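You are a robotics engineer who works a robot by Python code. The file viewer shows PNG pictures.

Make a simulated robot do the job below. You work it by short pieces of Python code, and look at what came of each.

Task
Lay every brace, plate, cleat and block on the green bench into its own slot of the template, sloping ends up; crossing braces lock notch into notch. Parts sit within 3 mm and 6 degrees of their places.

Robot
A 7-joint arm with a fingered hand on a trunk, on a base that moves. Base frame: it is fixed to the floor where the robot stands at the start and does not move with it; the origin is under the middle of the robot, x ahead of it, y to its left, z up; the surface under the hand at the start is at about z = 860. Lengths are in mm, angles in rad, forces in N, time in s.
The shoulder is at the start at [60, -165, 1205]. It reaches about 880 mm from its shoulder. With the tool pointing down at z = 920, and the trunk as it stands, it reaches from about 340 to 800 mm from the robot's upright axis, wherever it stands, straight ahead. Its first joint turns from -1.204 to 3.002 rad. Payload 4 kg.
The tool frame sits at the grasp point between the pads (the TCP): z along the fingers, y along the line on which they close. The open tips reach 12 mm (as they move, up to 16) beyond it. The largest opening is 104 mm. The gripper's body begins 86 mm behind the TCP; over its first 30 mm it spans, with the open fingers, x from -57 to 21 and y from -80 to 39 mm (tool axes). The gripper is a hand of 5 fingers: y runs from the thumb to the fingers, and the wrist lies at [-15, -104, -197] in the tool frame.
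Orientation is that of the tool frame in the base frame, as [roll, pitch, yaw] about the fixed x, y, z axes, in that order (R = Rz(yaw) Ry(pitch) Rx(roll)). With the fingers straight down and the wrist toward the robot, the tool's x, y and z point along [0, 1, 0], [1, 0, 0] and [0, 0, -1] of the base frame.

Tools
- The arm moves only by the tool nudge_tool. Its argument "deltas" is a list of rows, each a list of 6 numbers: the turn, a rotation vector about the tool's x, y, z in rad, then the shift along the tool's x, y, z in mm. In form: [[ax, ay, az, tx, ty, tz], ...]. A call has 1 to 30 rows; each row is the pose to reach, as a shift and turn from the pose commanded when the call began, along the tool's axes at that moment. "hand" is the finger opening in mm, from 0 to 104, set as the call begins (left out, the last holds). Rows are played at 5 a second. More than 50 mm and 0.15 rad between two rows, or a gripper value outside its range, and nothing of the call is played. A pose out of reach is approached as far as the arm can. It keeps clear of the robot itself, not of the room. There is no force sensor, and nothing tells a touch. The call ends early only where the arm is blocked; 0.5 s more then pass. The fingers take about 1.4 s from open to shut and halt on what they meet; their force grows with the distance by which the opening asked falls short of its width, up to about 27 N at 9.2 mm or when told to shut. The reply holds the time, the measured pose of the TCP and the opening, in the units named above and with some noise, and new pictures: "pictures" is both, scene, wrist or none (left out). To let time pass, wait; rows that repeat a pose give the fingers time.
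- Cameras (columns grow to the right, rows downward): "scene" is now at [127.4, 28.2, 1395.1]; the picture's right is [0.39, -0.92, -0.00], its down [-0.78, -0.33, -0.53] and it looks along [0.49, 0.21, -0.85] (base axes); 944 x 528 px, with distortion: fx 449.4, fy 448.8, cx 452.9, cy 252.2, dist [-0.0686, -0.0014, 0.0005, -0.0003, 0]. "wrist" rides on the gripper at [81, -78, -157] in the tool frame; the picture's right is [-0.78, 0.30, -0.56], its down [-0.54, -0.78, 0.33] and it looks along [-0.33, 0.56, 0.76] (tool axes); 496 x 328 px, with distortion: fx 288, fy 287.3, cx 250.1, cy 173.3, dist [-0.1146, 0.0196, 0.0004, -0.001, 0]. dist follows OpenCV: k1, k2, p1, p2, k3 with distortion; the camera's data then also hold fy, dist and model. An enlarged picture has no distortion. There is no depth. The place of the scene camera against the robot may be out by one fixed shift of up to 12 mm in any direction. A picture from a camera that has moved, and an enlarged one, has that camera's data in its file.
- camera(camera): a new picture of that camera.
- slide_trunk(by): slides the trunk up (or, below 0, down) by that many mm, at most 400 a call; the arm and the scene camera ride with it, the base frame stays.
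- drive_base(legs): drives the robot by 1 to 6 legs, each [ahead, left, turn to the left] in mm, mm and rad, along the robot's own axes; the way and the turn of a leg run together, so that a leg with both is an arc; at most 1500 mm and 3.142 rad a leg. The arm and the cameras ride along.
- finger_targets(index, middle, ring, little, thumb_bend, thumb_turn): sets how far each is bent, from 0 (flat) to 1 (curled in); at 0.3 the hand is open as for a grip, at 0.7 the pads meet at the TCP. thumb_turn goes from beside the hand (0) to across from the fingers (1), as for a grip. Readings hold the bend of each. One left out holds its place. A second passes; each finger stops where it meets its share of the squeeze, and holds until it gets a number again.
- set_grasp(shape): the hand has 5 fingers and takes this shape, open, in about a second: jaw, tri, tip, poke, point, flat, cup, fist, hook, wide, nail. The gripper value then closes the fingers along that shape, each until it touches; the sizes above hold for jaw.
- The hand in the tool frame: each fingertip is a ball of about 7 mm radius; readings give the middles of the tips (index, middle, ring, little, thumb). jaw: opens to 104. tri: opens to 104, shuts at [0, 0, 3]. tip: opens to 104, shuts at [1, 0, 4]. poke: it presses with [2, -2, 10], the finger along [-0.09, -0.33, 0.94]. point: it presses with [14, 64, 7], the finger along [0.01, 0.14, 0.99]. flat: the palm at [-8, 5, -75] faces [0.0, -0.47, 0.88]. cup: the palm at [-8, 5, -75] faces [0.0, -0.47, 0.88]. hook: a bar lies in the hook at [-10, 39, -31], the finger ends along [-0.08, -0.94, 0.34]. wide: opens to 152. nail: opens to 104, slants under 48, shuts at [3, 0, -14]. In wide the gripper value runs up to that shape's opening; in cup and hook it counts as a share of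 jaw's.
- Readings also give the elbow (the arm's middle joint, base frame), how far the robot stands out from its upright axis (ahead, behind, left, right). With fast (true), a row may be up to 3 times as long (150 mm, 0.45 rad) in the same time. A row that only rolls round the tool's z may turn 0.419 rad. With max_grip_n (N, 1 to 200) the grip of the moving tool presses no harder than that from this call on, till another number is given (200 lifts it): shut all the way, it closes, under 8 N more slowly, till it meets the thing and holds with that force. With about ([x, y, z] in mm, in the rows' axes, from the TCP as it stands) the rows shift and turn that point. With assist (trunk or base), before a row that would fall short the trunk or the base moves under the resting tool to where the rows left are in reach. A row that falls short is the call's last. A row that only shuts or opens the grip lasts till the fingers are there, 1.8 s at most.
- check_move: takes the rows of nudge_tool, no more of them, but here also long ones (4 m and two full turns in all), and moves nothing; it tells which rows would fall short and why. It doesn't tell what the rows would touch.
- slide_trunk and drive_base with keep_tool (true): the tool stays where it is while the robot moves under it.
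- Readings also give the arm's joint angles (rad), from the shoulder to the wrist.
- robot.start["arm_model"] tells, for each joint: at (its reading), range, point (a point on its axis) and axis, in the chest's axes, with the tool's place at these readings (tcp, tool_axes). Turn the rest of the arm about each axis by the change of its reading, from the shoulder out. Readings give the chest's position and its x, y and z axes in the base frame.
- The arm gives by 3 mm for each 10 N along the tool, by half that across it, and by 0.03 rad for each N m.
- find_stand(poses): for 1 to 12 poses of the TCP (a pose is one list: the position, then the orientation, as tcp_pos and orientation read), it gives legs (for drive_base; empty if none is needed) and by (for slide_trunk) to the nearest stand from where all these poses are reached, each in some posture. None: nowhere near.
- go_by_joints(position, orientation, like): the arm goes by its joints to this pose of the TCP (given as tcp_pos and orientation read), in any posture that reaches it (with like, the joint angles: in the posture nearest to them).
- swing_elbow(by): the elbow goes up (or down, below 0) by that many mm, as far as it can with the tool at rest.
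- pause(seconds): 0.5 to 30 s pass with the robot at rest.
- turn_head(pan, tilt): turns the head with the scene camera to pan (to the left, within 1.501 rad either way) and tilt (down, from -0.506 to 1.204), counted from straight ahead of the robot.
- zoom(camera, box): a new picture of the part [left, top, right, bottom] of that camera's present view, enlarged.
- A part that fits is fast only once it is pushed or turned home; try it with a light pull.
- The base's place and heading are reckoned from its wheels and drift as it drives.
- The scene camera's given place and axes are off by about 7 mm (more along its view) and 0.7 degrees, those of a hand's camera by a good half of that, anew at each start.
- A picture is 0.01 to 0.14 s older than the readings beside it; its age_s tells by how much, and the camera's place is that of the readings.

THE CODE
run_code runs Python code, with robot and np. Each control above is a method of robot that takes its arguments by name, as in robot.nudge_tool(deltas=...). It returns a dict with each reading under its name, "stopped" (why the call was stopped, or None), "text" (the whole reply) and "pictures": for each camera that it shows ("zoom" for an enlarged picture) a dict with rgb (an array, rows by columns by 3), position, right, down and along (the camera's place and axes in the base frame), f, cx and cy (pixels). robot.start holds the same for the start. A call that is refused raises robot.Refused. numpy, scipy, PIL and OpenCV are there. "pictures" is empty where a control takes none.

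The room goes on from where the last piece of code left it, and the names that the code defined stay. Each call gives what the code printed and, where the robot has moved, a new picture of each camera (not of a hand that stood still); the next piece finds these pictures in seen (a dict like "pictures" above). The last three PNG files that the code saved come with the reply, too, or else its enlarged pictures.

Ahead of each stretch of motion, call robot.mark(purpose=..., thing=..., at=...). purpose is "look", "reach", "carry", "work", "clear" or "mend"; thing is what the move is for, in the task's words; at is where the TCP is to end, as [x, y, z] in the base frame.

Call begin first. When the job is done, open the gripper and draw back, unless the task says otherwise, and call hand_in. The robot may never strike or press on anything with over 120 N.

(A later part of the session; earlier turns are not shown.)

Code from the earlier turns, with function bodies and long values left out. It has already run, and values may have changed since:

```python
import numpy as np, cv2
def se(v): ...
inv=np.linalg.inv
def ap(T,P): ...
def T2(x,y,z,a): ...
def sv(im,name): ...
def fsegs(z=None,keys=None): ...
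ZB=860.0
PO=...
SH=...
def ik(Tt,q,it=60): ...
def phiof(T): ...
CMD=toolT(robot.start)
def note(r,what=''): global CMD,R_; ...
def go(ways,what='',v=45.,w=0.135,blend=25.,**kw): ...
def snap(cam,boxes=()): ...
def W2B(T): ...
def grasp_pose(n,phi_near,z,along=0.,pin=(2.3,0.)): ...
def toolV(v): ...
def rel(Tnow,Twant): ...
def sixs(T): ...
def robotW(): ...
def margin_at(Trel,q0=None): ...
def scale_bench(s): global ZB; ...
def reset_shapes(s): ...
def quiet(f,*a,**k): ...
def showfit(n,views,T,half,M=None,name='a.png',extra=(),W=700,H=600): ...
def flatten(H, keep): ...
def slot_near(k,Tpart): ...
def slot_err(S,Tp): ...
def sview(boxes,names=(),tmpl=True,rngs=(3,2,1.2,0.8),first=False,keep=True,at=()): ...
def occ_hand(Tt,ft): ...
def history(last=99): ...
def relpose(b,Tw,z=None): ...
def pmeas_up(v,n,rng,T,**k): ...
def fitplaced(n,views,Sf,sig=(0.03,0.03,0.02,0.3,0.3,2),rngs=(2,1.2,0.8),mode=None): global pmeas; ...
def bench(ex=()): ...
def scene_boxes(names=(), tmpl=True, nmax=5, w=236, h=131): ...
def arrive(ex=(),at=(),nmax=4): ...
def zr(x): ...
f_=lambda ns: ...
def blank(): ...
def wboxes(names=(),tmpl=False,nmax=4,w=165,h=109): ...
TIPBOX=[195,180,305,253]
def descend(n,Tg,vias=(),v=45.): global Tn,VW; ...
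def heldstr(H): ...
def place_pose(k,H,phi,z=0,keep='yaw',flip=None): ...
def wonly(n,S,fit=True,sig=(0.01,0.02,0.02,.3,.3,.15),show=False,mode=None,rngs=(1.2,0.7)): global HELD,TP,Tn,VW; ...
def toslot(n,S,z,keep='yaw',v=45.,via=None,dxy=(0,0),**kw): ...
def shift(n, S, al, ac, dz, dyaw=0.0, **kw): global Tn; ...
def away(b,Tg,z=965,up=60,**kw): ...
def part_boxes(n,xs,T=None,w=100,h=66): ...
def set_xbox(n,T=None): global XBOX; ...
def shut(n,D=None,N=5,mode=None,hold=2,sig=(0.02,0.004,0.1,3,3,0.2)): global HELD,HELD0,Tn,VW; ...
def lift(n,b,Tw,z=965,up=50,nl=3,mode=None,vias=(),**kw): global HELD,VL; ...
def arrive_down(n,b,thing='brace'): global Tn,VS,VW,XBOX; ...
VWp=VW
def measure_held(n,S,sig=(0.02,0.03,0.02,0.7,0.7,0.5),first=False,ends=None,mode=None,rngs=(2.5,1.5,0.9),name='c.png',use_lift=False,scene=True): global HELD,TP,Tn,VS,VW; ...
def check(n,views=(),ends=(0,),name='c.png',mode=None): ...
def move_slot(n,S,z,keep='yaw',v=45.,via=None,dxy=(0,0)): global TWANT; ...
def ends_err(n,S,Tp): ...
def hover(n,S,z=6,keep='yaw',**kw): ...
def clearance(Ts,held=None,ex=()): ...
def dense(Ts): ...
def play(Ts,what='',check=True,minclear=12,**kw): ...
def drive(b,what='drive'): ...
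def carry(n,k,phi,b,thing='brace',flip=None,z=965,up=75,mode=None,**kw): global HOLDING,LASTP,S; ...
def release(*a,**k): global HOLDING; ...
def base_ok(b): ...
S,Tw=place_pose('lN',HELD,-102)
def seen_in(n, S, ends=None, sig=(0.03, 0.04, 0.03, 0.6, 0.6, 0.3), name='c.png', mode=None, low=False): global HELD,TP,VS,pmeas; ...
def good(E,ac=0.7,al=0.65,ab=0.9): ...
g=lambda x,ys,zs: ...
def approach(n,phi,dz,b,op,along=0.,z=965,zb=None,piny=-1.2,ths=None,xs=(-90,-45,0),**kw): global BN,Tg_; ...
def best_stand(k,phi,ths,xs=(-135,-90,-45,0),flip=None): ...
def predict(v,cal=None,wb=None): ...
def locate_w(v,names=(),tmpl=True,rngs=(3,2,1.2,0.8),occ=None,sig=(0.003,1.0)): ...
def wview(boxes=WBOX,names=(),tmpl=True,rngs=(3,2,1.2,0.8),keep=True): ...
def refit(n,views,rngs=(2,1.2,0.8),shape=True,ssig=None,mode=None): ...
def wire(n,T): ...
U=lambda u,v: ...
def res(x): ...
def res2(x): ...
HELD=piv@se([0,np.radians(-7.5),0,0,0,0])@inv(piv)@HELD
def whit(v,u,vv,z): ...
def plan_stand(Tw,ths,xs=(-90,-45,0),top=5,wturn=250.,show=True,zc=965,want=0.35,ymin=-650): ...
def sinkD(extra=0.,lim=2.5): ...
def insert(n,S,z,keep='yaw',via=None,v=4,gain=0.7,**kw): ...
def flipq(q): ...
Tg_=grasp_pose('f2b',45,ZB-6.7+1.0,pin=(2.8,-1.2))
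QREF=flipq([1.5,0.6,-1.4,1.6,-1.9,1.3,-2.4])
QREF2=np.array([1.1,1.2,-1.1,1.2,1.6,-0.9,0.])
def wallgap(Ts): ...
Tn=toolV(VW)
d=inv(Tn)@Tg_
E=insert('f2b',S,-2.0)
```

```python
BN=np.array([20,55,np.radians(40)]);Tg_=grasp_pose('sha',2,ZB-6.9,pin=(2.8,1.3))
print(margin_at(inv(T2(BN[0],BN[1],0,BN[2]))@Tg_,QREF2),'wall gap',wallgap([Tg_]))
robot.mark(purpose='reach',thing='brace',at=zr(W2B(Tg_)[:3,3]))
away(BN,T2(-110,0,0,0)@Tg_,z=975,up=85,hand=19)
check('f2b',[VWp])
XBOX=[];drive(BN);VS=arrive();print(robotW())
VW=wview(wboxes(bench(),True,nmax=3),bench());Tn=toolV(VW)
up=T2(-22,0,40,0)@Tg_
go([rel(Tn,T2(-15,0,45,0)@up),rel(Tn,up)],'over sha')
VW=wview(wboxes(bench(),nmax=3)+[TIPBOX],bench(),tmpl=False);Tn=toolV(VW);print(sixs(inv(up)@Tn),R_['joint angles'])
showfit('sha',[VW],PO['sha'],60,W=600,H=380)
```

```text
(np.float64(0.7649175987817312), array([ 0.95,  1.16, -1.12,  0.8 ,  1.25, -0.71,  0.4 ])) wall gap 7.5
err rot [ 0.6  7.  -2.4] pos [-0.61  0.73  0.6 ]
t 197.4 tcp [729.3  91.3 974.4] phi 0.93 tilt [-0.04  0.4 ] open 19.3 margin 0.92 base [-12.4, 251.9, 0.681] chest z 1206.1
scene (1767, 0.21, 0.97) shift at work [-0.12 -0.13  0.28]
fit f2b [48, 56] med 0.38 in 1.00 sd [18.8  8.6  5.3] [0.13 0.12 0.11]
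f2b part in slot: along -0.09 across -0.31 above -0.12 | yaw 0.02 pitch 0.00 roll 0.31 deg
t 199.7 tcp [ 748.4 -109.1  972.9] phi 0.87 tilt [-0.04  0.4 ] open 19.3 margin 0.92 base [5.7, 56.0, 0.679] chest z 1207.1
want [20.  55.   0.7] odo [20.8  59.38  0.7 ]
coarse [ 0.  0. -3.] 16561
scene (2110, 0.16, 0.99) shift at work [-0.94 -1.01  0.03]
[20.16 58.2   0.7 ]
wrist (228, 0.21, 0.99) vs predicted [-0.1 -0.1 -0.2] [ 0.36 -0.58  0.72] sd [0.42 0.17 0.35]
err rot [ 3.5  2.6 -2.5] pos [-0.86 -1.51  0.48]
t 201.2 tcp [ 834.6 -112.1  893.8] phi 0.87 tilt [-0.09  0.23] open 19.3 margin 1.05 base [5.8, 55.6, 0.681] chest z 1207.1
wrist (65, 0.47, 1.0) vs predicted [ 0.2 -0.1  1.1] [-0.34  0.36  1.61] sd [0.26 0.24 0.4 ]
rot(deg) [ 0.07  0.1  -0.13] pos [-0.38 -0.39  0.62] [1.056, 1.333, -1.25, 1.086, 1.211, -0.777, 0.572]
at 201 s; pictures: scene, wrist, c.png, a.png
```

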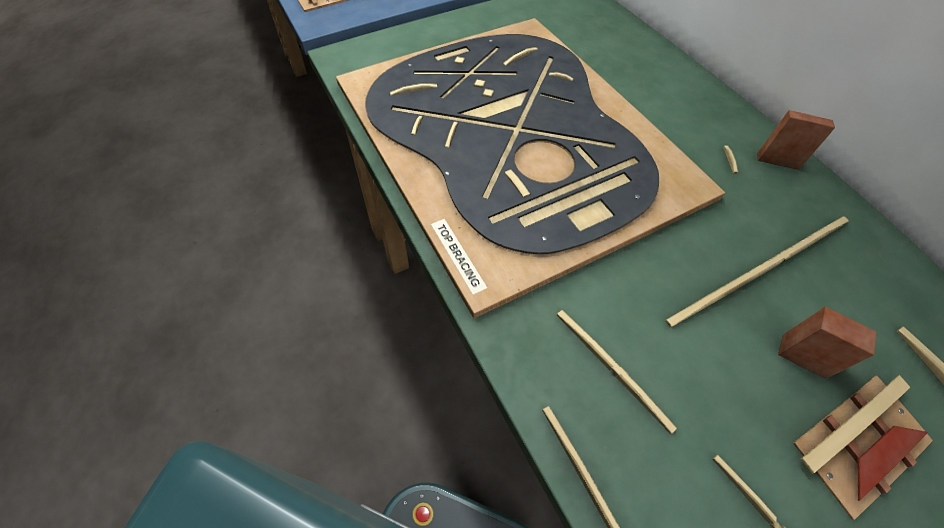

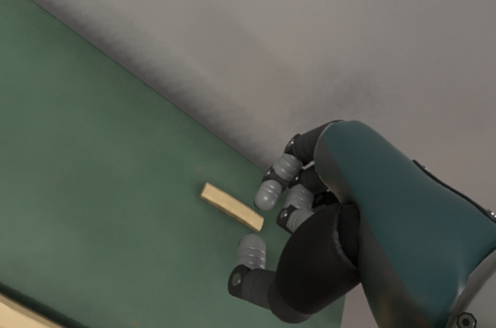

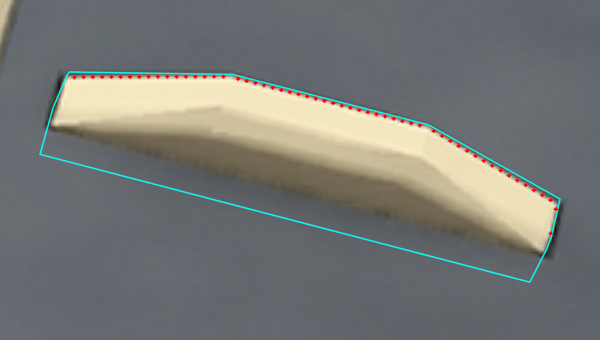

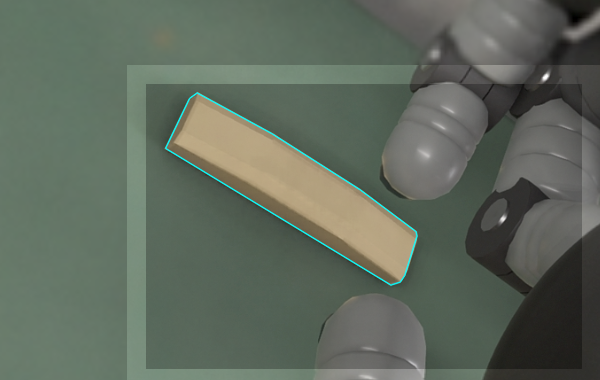

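```python
SH['sh'][1]=np.array([55.81,12.07,7.19,4.5,16.66,1.28,1.34])
locate_w(VW,bench(),tmpl=False,occ=occ_hand(Tn,R_['fingertips']));Tn=toolV(VW)
go([rel(Tn,Tg_@T2(0,0,-20,0)),rel(Tn,Tg_)],'down sha',v=15,blend=5)
VW=wview(wboxes(bench(),nmax=2)+[TIPBOX,[205,185,288,240]],bench(),tmpl=False);Tn=toolV(VW)
print('tool vs target',sixs(inv(Tg_)@Tn),R_['fingertips'],'wall',wallgap([Tn]))
showfit('sha',[VW],PO['sha'],38,W=800,H=480)
```

```text
err rot [-3.2 -0.4  3.9] pos [ 0.24  1.18 -1.32]
t 203.0 tcp [ 858.2 -111.8  855.5] phi 0.53 tilt [0.15 0.12] open 19.3 margin 0.83 base [5.8, 55.6, 0.681] chest z 1206.9
wrist (47, 0.23, 1.0) vs predicted [ 0.   0.1 -0. ] [-0.12 -0.42  0.73] sd [0.29 0.32 0.59]
tool vs target rot(deg) [-0.19 -0.12  0.41] pos [ 0.47  1.32 -1.05] [[2.7, 16.7, -14.4], [-8.0, -2.6, -47.3], [-24.9, -7.0, -54.8], [-36.0, -7.5, -62.0], [2.4, -16.6, -14.8]] wall 6.3
at 203 s; pictures: scene, wrist, a.png
```

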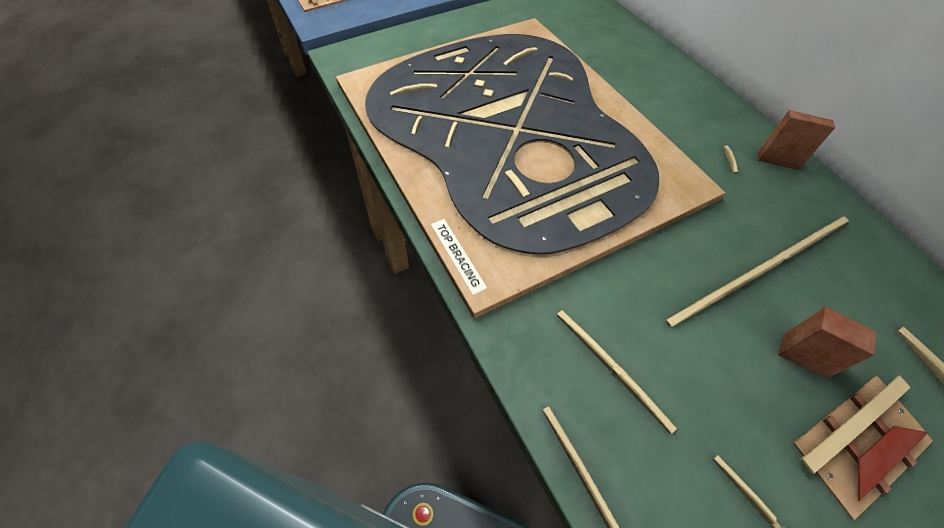

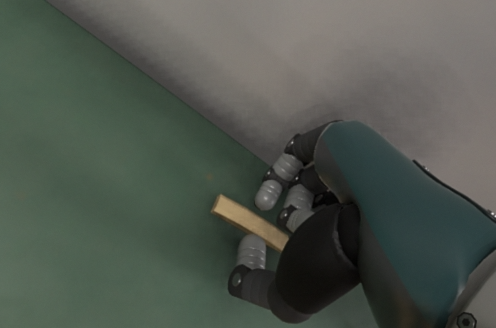

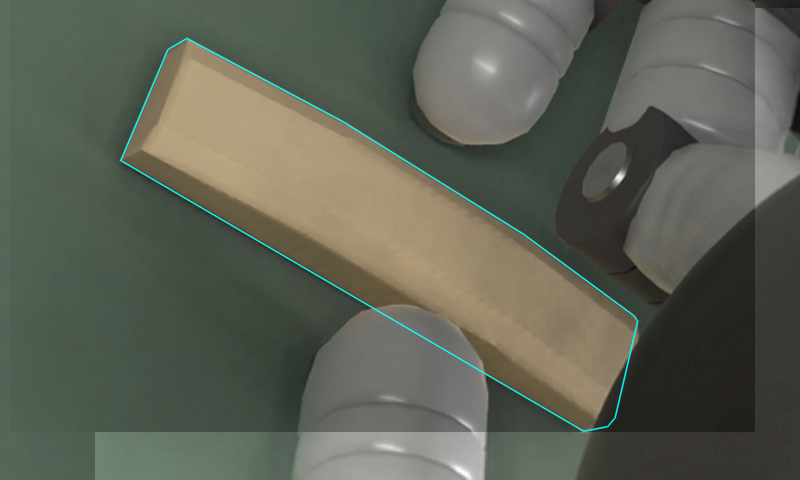

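```python
shut('sha',T2(0,-0.3,0.8,0),hold=2)
bn=best_stand('shF',0,[20,30,40],xs=(-45,0))
if carry('sha','shF',0,bn,vias=[CMD@T2(0,-60,-112,0)]):
    drive(bn);measure_held('sha',S,first=True)
    E=hover('sha',S,5)
```

```text
err rot [ 0. -0. -0.] pos [-0.4  0.3 -0.9]
t 204.5 tcp [ 858.2 -112.2  855.6] phi 0.53 tilt [0.15 0.12] open 7.7 margin 0.83 base [5.8, 55.6, 0.681] chest z 1207.0
wrist (0, None, None) vs predicted [ 0. -0.  0.] [-0.  0.  0.] sd [1. 1. 1.]
fit sha [94] med 0.34 in 0.93 sd [17.4  3.8  2.7] [0.1  0.11 0.19]
moved rot(deg) [ 0.65 -0.03  0.34] pos [-0.15  0.15  0.11]
held pos [ 2.7  -0.38 -5.21] yaw -0.75 pitch -0.09 roll -0.42 tips [3.7, 9.2, -12.8] [2.9, -12.9, -16.7]
25 [ 0.   71.44] 40 [690.72   7.85 -40.75] 0.49
67 [-45.    71.44] 40 [725.19 -21.07 -40.75] 0.47
place phi -0.7475025849868477
err rot [-2.6 -1.  -2.4] pos [0.55 0.18 2.  ]
t 210.1 tcp [537.7 497.1 963. ] phi -1.59 tilt [ 0.15 -0.06] open 6.0 margin 0.34 base [5.8, 55.6, 0.681] chest z 1209.1
fit sha [87] med 0.66 in 0.91 sd [27.9 14.6  6.3] [0.14 0.14 0.28]
held pos [ 2.84 -1.44 -4.94] yaw -4.68 pitch 7.91 roll -0.71
tip gap 22.3
t 211.4 tcp [517.9 510.  962.9] phi -1.59 tilt [ 0.03 -0.17] open 6.0 margin 0.34 base [-16.0, 69.4, 0.676] chest z 1210.0
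want [ 0.   71.44  0.7 ] odo [-1.79 71.19  0.7 ]
coarse [ 1.  1. -3.] 14682
scene (1683, 0.21, 0.98) shift at work [-1.08 -1.06  0.05]
wrist (553, 0.35, 0.96) vs predicted [ 0.7 -0.1  1.4] [ 0.81 -0.42  0.8 ] sd [0.06 0.07 0.05]
fit sha [95, 37] med 0.40 in 0.86 sd [15.8 12.2  5.3] [0.12 0.11 0.25]
held pos [ 2.48 -1.02 -4.13] yaw -4.21 pitch 9.02 roll -1.26
part in slot: along -1.35 across -0.98 above 80.63 | yaw 3.70 pitch -9.36 roll 1.03 deg
err rot [-3.8  3.1 -2. ] pos [-0.57 -0.07  0.55]
t 213.1 tcp [518.4 508.2 886.7] phi -5.15 tilt [0.12 0.28] open 6.0 margin 0.42 base [-16.3, 69.6, 0.676] chest z 1210.0
scene (1556, 0.18, 0.97) shift at work [-0.09  0.07  0.11]
wrist (441, 0.29, 0.92) vs predicted [ 1.3 -2.   1. ] [-0.91 -0.18  0.66] sd [0.02 0.04 0.05]
fit sha [68, 29] med 0.41 in 0.92 sd [ 9.4 12.1  5.8] [0.11 0.12 0.24]
held pos [ 1.93 -1.16 -4.56] yaw -4.38 pitch 10.36 roll -1.36
part in slot: along 1.14 across -0.60 above 5.01 | yaw 0.28 pitch -10.24 roll 0.73 deg
   ends across -0.70 -0.50  above 0.05 9.97  along 1.14
at 213 s; pictures: scene, wrist, a.png, b.png, c.png
```

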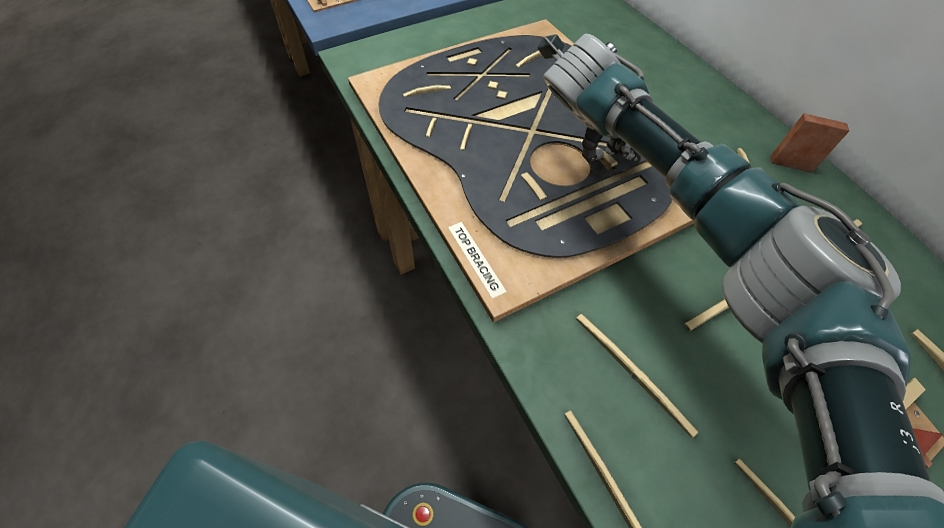

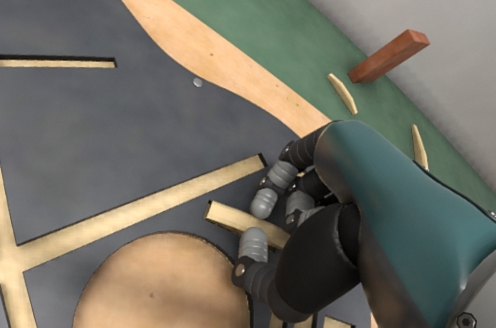

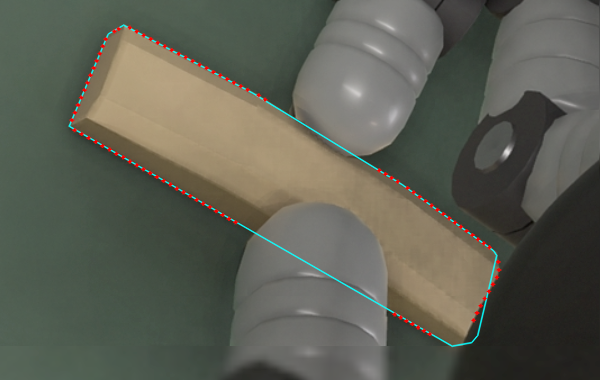

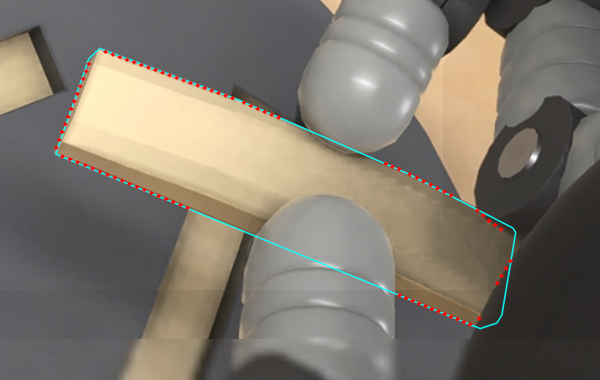

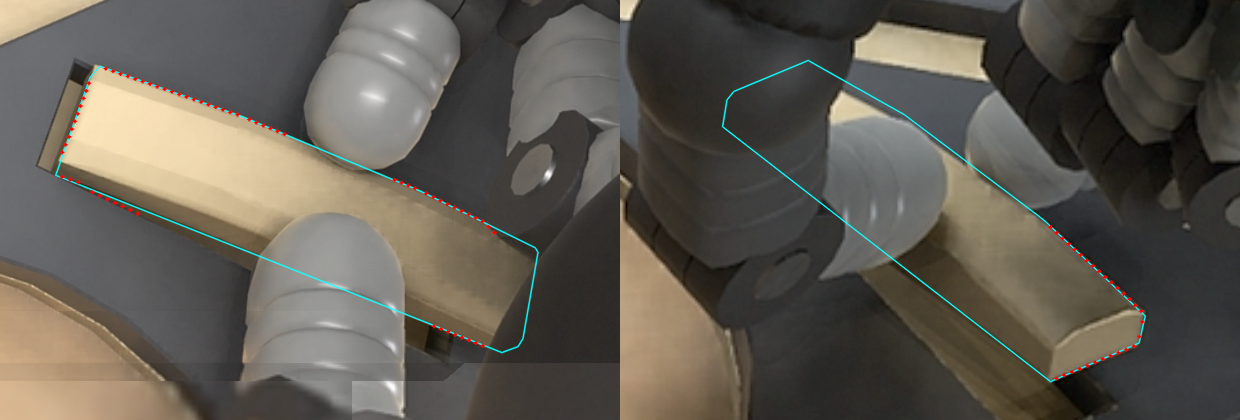

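```python
play([rel(Tn,S@T2(-0.6,0.45,-z,0)@inv(S)@Tn) for z in (0,2,4.2,5.8)],'slot sha')
wonly('sha',S,fit=False)
piv=T2(3,-2,-6,0);HELD=piv@se([0,np.radians(4),0,0,0,0])@inv(piv)@HELD;print(heldstr(HELD))
E=seen_in('sha',S,sig=(0.04,0.08,0.04,.7,.7,.4))
sv((255*(VW.crop(ap(TP,[0,0,3]),34,900,460,segs=[(wire('sha',TP),(0,255,255)),(fsegs(keys=['shF']),(0,255,0))])/255.)**0.55).astype(np.uint8),'c.png')
if good(E,al=0.65): release('sha','shF',S,22)
```

```text
err rot [-0. -0. -0.] pos [-1.21  2.16 -0.6 ]
t 214.1 tcp [520.9 507.4 881.5] phi -5.15 tilt [0.12 0.28] open 5.8 margin 0.43 base [-16.2, 69.5, 0.676] chest z 1210.0
wrist (428, 0.34, 0.93) vs predicted [ 1.8 -1.2 -0.8] [-1.6  -1.16 -0.7 ] sd [0.02 0.04 0.05]
rigid: part in slot: along 0.74 across 0.27 above -0.02 | yaw 0.35 pitch -10.22 roll 0.70 deg
pos [ 2.04 -1.16 -4.49] yaw -4.34 pitch 6.36 roll -1.36
scene (1551, 0.2, 0.97) shift at work [-0.16 -0.04  0.31]
fit sha [54, 38] med 0.10 in 0.98 sd [28.8 12.7  6.6] [0.27 0.14 0.19]
held pos [ 2.48 -1.62 -3.75] yaw -3.28 pitch 5.83 roll -1.06
seen part in slot: along 0.16 across -0.15 above -0.83 | yaw -0.76 pitch -5.68 roll 0.79 deg
   ends across 0.23 -0.54  above -3.59 1.92  along 0.16
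err rot [-0.  0.  0.] pos [-0.06  0.41 -0.1 ]
t 215.6 tcp [521.3 507.3 881.6] phi -5.15 tilt [0.12 0.28] open 21.9 margin 0.43 base [-16.2, 69.5, 0.676] chest z 1210.0
wrist (424, 0.32, 0.94) vs predicted [ 2.3 -1.5 -0.8] [-1.63 -1.06 -0.81] sd [0.03 0.04 0.12]
fit sha [66] med 0.09 in 0.98 sd [23.   9.6  4.2] [0.21 0.16 0.32]
sha part in slot: along 0.04 across -0.03 above 0.91 | yaw -0.05 pitch 0.12 roll 0.03 deg
at 216 s; pictures: scene, wrist, c.png, b.png
```

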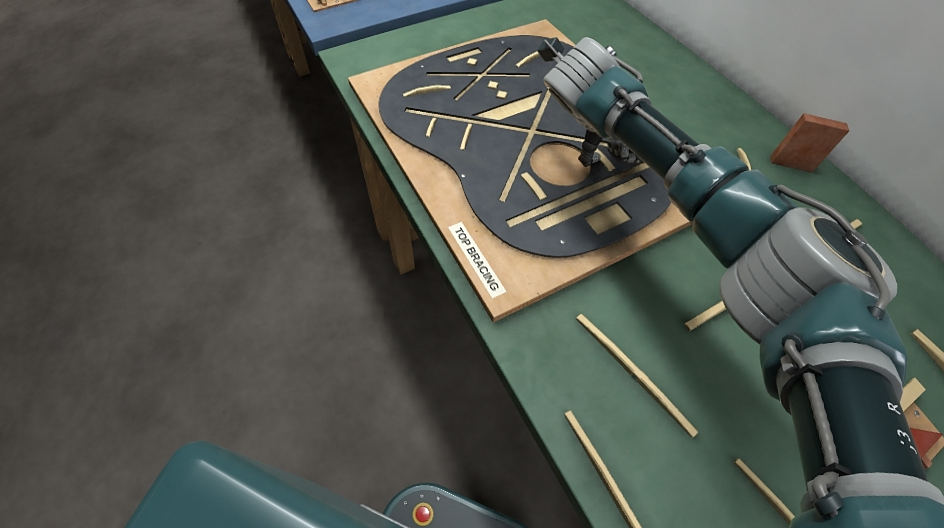

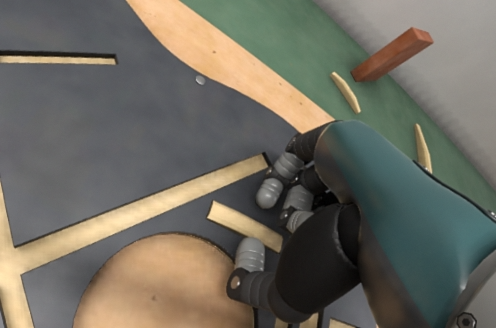

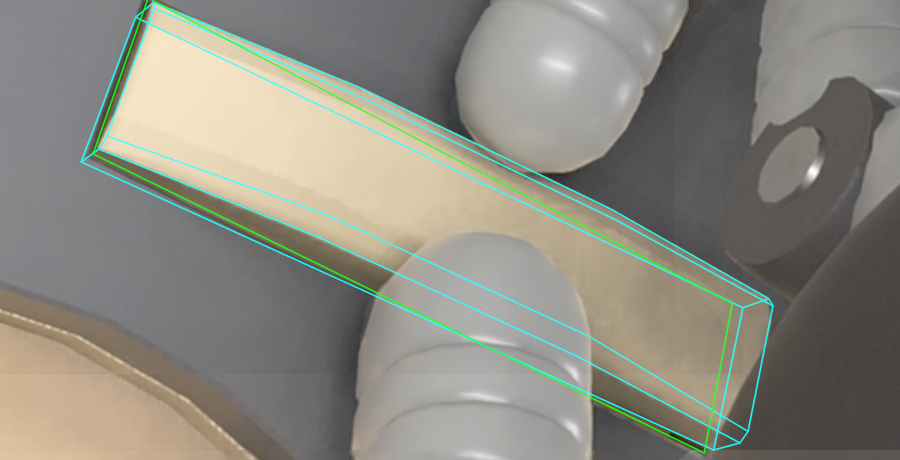

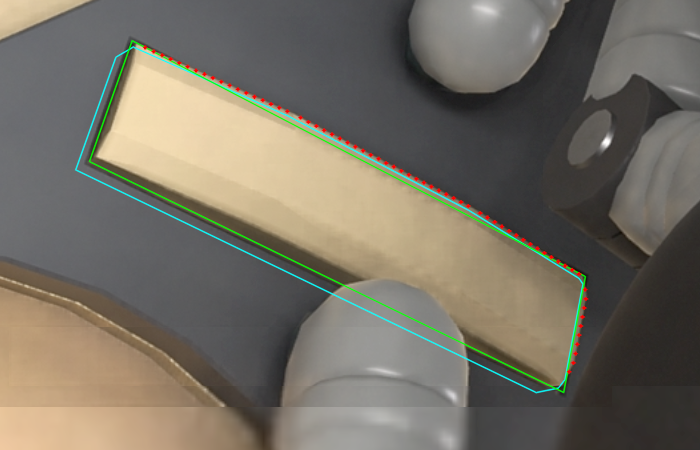

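```python
lib=r'''
def occ_hand(Tt,ft):
    ft=np.array(ft)
    if R_['shape']=='nail': caps=[(ft[4],ft[4]+[0,-25,-6],9.5),(ft[0],ft[0]+[0,20,-8],8.2)]
    else: caps=[(ft[4],ft[4]+[0,-14,-24],10.),(ft[0],ft[0]+[0,10,-18],8.5),(ft[1],ft[1]+[0,10,-18],8.5)]
    def f(v,xy):
        m=np.zeros(len(xy),bool)
        for i,(a,b,r) in enumerate(caps):
            for t in np.linspace(0,1,6):
                c,d=v.n(ap(Tt,a+(b-a)*t));m|=np.linalg.norm(xy-c,axis=1)*d<r
        return m
    return f
def margin_at(Trel,q0=None):
    q=np.array(R_['joint angles'] if q0 is None else q0);Tc=Trel.copy();Tc[:3,3]-=[5.2,-1.2,R_['chest position'][2]]
    if q0 is QREF or q0 is QREF2: q=q.copy();q[6]=np.clip(1.3-phiof(Trel)*0.9+np.arctan2(Trel[1,3]+165,Trel[0,3])*0.7-0.2,-2.8,2.8)
    q,err,m,el=ik(Tc,q,30);return (min(m,abs(q[5])+0.0) if err<1 and q[5]<0 else -1),q
'''
src=open('lib28.py').read();src=src[:src.index('QREF2=')].replace('-100<ph<65','-100<ph<130');lib+=src
open('lib30.py','w').write(lib);exec(lib)
Tg_=grasp_pose('xl',7,ZB+8.5+3.5,along=12,pin=(0,-0.5))
o=plan_stand(Tg_,[10,20,30,40],xs=(-135,-90),top=3,wturn=150,want=0.45);BN=o[0][1]
robot.mark(purpose='reach',thing='brace',at=zr(W2B(Tg_)[:3,3]))
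go([CMD@T2(0,0,-90,0)],'away')
note(robot.set_grasp(shape='tri'),'tri')
go([relpose(BN,Tg_,985)],'swing',hand=18);print(R_['fingertips'],R_['stands out'])
check('sha',[VWp])
v=snap('wrist',[[200,150,365,259],[200,219,365,328]]);v.T=predict(v);Tt=toolV(v)
sv((255*(v.crop(ap(Tt,[0,0,-5]),55,700,600,pts=[(v.n(ap(Tt,np.array(R_['fingertips'])))[0],(255,0,0))])/255.)**0.7).astype(np.uint8),'a.png')
```

```text
211 [-135.     73.07] 10 [ 518.84 -193.03   -2.82] 0.48
219 [-135.    -26.93] 20 [ 511.64 -186.22  -12.82] 0.45
220 [-135.     23.07] 10 [ 527.52 -143.79   -2.82] 0.5
err rot [-0. -0.  0.] pos [ 0.11 -0.23  0.4 ]
t 216.9 tcp [520.9 507.  971.2] phi -5.15 tilt [0.12 0.28] open 21.9 margin 0.29 base [-16.2, 69.5, 0.676] chest z 1209.7
err rot [0.6 0.  2.6] pos [ 0.53 -0.98  0.4 ]
t 220.1 tcp [508.2 243.4 984.6] phi 35.76 tilt [-0.03 -0.02] open 18.5 margin 0.37 base [-16.3, 69.5, 0.676] chest z 1209.5
[[7.8, 14.4, 3.3], [-8.3, 14.3, 3.1], [-25.1, -7.0, -56.9], [-36.2, -8.0, -62.7], [0.0, -14.6, 1.8]] [570.0, 240.0, 240.0, 533.0]
scene (1937, 0.35, 0.97) shift at work [-0.22 -0.1   0.26]
fit sha [64, 64] med 0.22 in 0.99 sd [19.4  8.1  4.9] [0.15 0.09 0.1 ]
sha part in slot: along 0.13 across 0.09 above 0.55 | yaw -0.23 pitch -0.26 roll -0.96 deg
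at 220 s; pictures: scene, wrist, c.png, a.png
```

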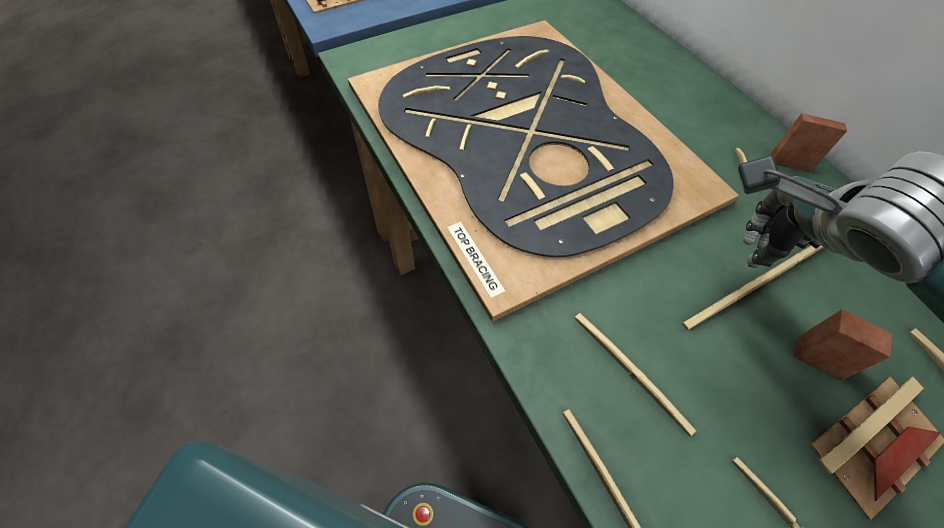

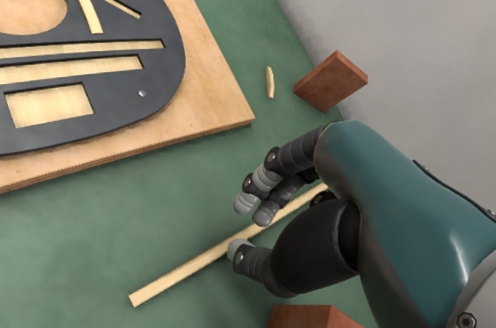

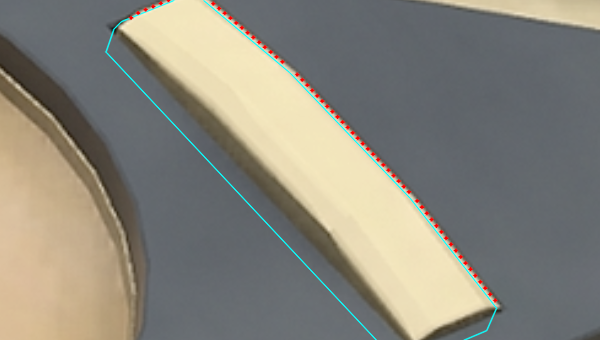

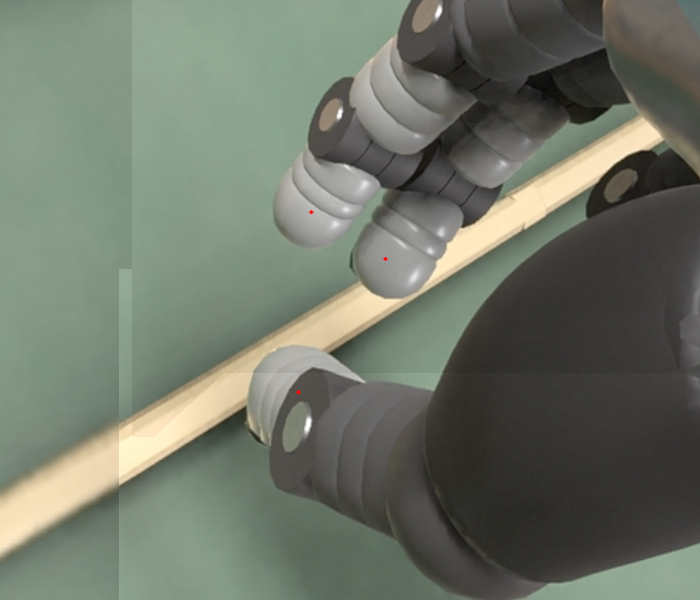

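```python
Tg_=grasp_pose('xl',7,ZB+11.5,along=14,pin=(0,0))
TIPBOX=[190,180,300,253]
arrive_down('xl',BN)
print(R_['fingertips'])
```

```text
t 222.4 tcp [393.6 -38.9 984.3] phi 5.57 tilt [ 0.04 -0.11] open 15.8 margin 0.37 base [-142.6, 69.5, 0.155] chest z 1209.2
want [-135.     73.07    0.17] odo [-128.4    68.76    0.17]
coarse [-3.  5.  7.] 17563
scene (2270, 0.2, 0.98) shift at work [-0.04 -1.23  0.09]
wrist (485, 0.35, 0.99) vs predicted [ 0.1 -0.1 -0.4] [ 0.07 -0.73  0.83] sd [0.21 0.09 0.38]
err rot [-0.8 -1.   0.2] pos [ 1.96  3.09 -0.76]
t 224.2 tcp [395.2 -43.8 873. ] phi 5.51 tilt [ 0.04 -0.11] open 15.8 margin 0.46 base [-142.9, 69.6, 0.155] chest z 1209.1
wrist (298, 0.14, 0.99) vs predicted [ 1.1  0.3 -0.8] [-0.82  1.16  0.37] sd [0.26 0.28 0.58]
tool vs target rot(deg) [ 0.02 -0.05  0.  ] pos [ 0.91  0.29 -1.41] tips [9.9, 15.8, 3.7] [0.0, -17.4, 3.6]
[[9.9, 15.8, 3.7], [-9.0, 15.6, 3.9], [-25.4, -7.0, -54.9], [-35.8, -8.4, -62.2], [0.0, -17.4, 3.6]]
at 224 s; pictures: scene, wrist, a.png
```

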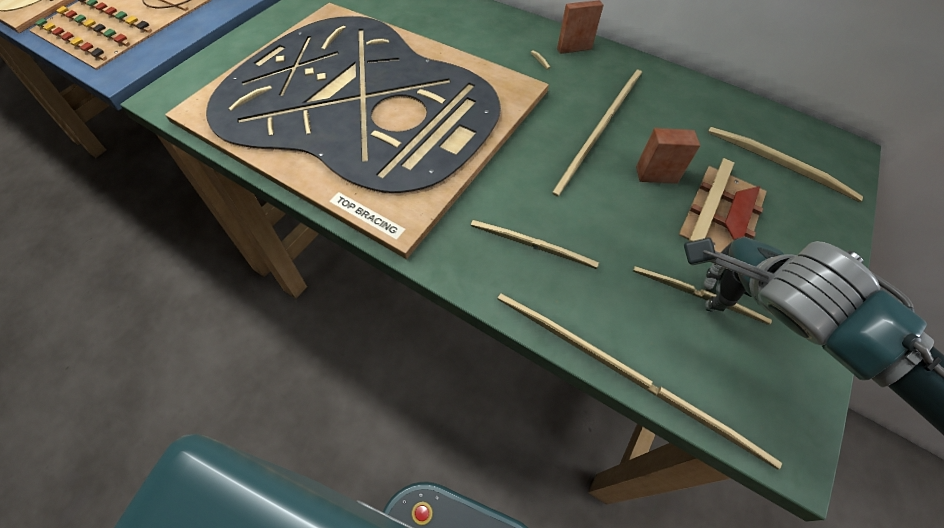

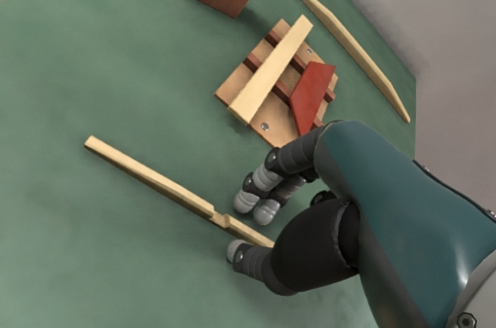

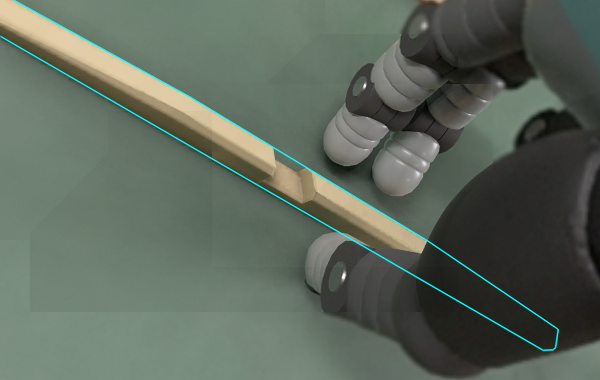

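```python
import inspect
import glob, re
fs=sorted(glob.glob('lib*.py'),key=lambda s:int(re.findall(r'\d+',s)[0]))
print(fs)
import ast
defs={}
for f in fs:
    src=open(f).read()
    try:
        t=ast.parse(src)
    except Exception as e:
        print(f,e); continue
    for nd in t.body:
        if isinstance(nd,ast.FunctionDef):
            defs[nd.name]=(f,ast.get_source_segment(src,nd))
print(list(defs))
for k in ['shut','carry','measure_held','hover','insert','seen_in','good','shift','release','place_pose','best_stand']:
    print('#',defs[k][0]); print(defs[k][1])
```

```text
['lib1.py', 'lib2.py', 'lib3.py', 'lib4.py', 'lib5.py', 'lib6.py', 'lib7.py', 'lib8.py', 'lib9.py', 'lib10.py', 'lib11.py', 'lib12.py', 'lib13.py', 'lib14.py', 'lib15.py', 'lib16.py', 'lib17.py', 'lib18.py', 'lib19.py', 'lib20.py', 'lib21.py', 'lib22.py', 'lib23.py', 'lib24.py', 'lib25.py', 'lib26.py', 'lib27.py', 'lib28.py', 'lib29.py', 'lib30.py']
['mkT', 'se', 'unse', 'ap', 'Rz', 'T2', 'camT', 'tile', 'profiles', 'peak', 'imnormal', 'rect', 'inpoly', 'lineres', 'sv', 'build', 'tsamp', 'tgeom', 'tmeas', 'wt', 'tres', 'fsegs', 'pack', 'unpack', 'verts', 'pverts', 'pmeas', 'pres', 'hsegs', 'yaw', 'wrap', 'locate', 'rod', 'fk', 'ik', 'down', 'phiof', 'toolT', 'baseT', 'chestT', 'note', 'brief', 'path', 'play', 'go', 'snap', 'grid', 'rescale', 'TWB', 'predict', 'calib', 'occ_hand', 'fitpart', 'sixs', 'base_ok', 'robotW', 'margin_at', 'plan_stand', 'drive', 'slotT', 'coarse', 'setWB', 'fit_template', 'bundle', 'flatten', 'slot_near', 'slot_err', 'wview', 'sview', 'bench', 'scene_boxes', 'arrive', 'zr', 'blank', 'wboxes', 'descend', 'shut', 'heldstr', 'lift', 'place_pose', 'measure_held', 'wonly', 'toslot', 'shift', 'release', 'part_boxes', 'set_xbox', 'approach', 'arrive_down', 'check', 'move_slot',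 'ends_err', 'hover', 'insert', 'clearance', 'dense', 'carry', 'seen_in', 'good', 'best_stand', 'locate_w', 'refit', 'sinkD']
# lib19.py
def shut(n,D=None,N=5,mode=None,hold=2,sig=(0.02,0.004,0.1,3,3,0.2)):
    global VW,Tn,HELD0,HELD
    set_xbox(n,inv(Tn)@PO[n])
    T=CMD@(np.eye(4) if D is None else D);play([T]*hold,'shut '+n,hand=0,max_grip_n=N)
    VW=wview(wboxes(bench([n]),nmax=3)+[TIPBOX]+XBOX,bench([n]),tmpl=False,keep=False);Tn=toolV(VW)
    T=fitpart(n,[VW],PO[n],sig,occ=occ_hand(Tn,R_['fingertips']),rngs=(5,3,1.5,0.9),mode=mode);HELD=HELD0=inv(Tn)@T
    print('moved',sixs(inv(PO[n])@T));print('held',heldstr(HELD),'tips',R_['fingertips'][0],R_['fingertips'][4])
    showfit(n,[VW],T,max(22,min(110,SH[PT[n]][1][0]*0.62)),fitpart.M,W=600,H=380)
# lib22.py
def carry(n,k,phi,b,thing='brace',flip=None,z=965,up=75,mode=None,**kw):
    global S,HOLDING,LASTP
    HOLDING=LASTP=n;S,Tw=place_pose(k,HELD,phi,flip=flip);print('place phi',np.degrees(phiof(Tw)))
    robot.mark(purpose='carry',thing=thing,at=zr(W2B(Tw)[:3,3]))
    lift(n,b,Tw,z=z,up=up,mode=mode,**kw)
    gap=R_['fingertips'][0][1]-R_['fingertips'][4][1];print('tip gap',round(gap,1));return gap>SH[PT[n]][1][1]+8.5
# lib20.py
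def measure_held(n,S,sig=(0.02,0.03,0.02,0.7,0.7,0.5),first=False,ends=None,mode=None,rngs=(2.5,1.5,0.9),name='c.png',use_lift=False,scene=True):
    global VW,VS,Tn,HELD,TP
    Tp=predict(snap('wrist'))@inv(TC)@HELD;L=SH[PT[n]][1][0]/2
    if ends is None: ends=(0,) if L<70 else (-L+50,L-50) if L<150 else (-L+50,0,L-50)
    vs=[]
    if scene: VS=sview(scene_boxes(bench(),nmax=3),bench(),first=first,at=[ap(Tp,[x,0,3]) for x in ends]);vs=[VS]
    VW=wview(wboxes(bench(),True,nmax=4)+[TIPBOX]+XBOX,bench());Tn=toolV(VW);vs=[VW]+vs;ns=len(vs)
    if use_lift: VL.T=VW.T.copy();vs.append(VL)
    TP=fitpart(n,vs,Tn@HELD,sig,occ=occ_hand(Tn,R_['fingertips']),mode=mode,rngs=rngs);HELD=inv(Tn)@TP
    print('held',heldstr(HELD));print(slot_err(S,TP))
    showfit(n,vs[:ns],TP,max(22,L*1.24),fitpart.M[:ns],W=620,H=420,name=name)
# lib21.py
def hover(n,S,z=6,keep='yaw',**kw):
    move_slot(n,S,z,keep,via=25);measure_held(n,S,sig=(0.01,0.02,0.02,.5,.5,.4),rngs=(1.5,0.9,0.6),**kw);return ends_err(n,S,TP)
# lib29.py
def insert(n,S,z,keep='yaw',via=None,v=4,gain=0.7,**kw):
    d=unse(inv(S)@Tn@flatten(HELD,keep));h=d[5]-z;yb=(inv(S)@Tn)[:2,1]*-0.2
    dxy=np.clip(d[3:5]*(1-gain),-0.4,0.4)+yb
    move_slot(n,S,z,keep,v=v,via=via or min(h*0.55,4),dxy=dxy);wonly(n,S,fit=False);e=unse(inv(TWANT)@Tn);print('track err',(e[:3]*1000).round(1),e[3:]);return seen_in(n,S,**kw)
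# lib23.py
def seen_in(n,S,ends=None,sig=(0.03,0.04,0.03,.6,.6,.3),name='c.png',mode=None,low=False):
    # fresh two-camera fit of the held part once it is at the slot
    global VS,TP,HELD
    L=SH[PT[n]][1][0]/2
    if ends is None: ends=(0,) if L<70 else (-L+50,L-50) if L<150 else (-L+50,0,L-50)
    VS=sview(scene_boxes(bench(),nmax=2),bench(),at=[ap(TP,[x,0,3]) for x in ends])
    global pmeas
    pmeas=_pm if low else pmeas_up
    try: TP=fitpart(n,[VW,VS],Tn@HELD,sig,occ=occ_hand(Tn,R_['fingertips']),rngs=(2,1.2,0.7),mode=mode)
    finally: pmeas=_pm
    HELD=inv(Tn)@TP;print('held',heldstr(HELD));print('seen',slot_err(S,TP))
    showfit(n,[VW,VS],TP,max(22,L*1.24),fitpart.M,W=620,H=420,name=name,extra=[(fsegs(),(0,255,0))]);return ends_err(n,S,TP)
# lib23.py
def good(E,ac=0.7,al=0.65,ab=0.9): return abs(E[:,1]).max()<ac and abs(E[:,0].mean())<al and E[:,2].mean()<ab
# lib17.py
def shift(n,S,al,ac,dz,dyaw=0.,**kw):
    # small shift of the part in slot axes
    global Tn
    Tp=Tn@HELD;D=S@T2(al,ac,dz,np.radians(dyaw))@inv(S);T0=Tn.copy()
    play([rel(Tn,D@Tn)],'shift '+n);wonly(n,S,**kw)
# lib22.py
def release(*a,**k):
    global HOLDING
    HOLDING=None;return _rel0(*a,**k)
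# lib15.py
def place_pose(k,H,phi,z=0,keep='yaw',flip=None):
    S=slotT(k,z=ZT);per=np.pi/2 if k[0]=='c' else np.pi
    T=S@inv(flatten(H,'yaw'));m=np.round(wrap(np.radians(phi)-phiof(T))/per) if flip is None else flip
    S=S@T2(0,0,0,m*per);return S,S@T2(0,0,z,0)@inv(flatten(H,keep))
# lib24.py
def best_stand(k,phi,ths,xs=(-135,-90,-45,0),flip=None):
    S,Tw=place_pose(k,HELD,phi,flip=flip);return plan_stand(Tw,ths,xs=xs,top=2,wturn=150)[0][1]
at 224 s; pictures: none, as the robot has not moved
```

```python
def src(*ks):
    for k in ks:
        if k in defs: print('#',defs[k][0]); print(defs[k][1])
        else: print('## no',k)
src('lift','move_slot','wonly','flatten','ends_err','slot_err','heldstr','plan_stand','drive','approach','arrive_down','check','descend','sinkD','arrive','go','play','path','clearance','dense','set_xbox','part_boxes')
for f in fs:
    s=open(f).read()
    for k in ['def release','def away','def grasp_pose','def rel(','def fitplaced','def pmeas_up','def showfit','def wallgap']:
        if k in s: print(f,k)
```

```text
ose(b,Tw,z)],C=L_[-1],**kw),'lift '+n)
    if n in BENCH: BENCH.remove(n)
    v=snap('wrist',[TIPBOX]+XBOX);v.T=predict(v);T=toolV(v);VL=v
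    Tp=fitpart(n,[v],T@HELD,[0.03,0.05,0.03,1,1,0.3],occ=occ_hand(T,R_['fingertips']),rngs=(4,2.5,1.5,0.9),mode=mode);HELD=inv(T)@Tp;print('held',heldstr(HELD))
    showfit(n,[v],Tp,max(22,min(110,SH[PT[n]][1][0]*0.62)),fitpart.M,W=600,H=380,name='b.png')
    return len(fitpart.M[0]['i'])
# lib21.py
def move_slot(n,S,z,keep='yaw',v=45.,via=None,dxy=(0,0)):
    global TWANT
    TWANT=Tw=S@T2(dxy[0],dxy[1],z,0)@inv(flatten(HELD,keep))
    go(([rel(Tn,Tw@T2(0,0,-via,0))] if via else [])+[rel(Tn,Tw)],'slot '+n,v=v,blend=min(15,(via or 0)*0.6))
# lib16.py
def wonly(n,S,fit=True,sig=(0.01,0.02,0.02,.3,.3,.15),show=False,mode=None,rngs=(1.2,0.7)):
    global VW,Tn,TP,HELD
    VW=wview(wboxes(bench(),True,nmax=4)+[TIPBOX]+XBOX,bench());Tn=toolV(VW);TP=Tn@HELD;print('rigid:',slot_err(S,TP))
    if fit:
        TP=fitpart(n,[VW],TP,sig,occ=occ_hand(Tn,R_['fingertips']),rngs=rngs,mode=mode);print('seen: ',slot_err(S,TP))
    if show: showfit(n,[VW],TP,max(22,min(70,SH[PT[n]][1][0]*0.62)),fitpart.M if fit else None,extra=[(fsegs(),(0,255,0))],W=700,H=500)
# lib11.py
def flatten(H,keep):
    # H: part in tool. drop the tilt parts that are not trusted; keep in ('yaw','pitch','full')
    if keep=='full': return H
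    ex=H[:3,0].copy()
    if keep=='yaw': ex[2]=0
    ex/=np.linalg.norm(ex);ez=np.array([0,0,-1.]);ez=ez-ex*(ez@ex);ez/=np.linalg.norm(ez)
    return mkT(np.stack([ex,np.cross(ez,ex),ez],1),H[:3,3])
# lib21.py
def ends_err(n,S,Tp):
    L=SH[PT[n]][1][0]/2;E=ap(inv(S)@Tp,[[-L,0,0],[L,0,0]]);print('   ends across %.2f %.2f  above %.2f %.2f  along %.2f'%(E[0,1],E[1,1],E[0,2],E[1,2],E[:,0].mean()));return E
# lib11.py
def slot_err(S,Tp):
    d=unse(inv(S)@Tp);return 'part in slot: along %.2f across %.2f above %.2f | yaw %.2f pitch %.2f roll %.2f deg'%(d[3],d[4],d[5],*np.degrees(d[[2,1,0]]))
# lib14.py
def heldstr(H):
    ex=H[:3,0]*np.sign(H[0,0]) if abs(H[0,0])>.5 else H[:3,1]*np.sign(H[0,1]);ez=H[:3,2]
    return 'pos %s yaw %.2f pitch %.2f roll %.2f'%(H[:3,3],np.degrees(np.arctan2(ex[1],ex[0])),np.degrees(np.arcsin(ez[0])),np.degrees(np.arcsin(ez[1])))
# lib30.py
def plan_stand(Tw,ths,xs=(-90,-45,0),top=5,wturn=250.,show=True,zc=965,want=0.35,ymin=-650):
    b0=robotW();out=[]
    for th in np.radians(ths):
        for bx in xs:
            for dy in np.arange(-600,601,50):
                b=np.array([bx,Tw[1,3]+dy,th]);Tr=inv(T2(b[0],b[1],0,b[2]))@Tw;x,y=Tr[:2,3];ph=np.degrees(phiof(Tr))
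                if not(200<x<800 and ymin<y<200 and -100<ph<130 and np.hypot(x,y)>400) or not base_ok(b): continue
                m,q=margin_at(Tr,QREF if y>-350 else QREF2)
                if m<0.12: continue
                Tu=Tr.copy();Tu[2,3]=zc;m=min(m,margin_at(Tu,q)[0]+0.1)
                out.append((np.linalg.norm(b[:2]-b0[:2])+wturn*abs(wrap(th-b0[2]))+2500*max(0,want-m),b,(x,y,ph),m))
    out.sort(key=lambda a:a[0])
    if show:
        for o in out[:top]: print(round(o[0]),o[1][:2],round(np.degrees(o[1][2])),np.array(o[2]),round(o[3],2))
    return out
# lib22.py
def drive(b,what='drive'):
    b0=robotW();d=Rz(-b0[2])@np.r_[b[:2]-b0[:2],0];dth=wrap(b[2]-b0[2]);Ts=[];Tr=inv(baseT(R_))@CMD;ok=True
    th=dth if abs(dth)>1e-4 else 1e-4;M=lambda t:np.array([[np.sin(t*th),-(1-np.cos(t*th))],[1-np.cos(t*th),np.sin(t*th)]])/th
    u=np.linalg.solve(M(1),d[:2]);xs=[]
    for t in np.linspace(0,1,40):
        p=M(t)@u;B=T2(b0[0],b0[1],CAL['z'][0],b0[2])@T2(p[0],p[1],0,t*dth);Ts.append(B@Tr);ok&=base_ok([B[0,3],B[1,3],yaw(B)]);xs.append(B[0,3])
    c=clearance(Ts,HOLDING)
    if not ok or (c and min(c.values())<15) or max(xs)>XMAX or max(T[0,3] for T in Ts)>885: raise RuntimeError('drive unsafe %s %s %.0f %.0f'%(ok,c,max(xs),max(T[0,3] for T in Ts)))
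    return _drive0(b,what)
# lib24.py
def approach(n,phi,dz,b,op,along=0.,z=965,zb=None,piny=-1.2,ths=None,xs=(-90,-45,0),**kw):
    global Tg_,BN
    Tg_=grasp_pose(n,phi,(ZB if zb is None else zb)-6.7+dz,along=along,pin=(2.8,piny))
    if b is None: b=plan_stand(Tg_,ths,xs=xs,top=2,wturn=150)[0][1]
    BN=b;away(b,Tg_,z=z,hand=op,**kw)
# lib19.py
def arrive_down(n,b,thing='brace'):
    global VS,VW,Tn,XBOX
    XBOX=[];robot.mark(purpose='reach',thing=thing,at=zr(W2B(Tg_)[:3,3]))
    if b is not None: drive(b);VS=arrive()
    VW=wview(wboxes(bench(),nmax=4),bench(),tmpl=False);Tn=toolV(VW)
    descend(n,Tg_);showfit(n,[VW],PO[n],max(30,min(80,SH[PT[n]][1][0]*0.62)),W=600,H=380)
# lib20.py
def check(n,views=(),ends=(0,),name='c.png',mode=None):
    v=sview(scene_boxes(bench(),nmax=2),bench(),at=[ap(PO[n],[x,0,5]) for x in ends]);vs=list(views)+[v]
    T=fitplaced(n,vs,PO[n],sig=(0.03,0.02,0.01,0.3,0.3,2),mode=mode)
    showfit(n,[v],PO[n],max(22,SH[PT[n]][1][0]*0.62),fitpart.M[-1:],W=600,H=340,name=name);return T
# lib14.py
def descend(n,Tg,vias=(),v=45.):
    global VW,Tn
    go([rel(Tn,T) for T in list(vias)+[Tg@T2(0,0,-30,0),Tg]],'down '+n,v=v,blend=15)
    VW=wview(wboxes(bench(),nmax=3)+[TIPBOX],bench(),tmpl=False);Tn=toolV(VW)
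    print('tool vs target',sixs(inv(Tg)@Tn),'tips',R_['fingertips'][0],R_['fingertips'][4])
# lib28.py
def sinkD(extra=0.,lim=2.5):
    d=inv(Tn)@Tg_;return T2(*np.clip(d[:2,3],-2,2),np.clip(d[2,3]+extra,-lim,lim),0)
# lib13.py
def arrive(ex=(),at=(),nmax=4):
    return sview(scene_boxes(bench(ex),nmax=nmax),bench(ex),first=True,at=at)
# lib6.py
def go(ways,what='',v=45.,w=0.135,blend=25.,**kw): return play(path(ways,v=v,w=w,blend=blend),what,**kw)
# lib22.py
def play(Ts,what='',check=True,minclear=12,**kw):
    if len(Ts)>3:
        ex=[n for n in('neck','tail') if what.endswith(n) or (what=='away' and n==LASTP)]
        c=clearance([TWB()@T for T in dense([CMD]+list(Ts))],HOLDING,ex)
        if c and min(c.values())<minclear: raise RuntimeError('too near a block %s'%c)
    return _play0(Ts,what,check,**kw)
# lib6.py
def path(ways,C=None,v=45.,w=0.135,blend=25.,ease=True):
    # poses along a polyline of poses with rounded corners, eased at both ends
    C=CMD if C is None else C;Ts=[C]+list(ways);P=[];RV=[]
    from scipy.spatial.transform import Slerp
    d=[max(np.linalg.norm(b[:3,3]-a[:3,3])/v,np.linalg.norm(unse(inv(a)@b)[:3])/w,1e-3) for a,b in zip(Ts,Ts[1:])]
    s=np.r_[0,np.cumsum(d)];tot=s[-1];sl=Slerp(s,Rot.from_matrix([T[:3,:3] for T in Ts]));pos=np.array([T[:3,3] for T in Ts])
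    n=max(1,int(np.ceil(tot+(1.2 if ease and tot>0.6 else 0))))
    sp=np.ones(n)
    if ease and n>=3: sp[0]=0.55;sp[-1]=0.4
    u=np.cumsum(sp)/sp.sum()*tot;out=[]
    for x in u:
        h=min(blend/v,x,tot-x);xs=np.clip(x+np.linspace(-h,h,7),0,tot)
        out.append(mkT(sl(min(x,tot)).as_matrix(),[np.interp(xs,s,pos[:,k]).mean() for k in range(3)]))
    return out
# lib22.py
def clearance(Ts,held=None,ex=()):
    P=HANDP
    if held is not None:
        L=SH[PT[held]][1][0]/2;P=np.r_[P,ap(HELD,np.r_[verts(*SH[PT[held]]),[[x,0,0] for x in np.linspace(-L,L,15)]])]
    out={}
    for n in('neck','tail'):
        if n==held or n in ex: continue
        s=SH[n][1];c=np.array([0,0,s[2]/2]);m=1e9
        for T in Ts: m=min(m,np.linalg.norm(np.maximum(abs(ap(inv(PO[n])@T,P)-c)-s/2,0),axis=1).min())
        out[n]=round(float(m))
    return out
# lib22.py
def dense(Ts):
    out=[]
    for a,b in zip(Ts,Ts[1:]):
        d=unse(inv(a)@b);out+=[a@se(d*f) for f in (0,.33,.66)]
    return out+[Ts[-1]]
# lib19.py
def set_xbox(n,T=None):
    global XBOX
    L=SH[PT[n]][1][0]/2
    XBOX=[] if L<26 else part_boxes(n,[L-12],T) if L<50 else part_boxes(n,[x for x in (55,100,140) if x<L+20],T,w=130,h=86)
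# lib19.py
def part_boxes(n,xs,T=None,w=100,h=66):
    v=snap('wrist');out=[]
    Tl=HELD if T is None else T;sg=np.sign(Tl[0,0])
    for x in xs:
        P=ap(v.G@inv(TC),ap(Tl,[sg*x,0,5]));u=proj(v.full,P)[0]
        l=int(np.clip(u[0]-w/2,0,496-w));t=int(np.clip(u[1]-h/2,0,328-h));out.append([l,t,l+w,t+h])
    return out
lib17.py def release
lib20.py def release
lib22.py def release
at 224 s; pictures: none, as the robot has not moved
```

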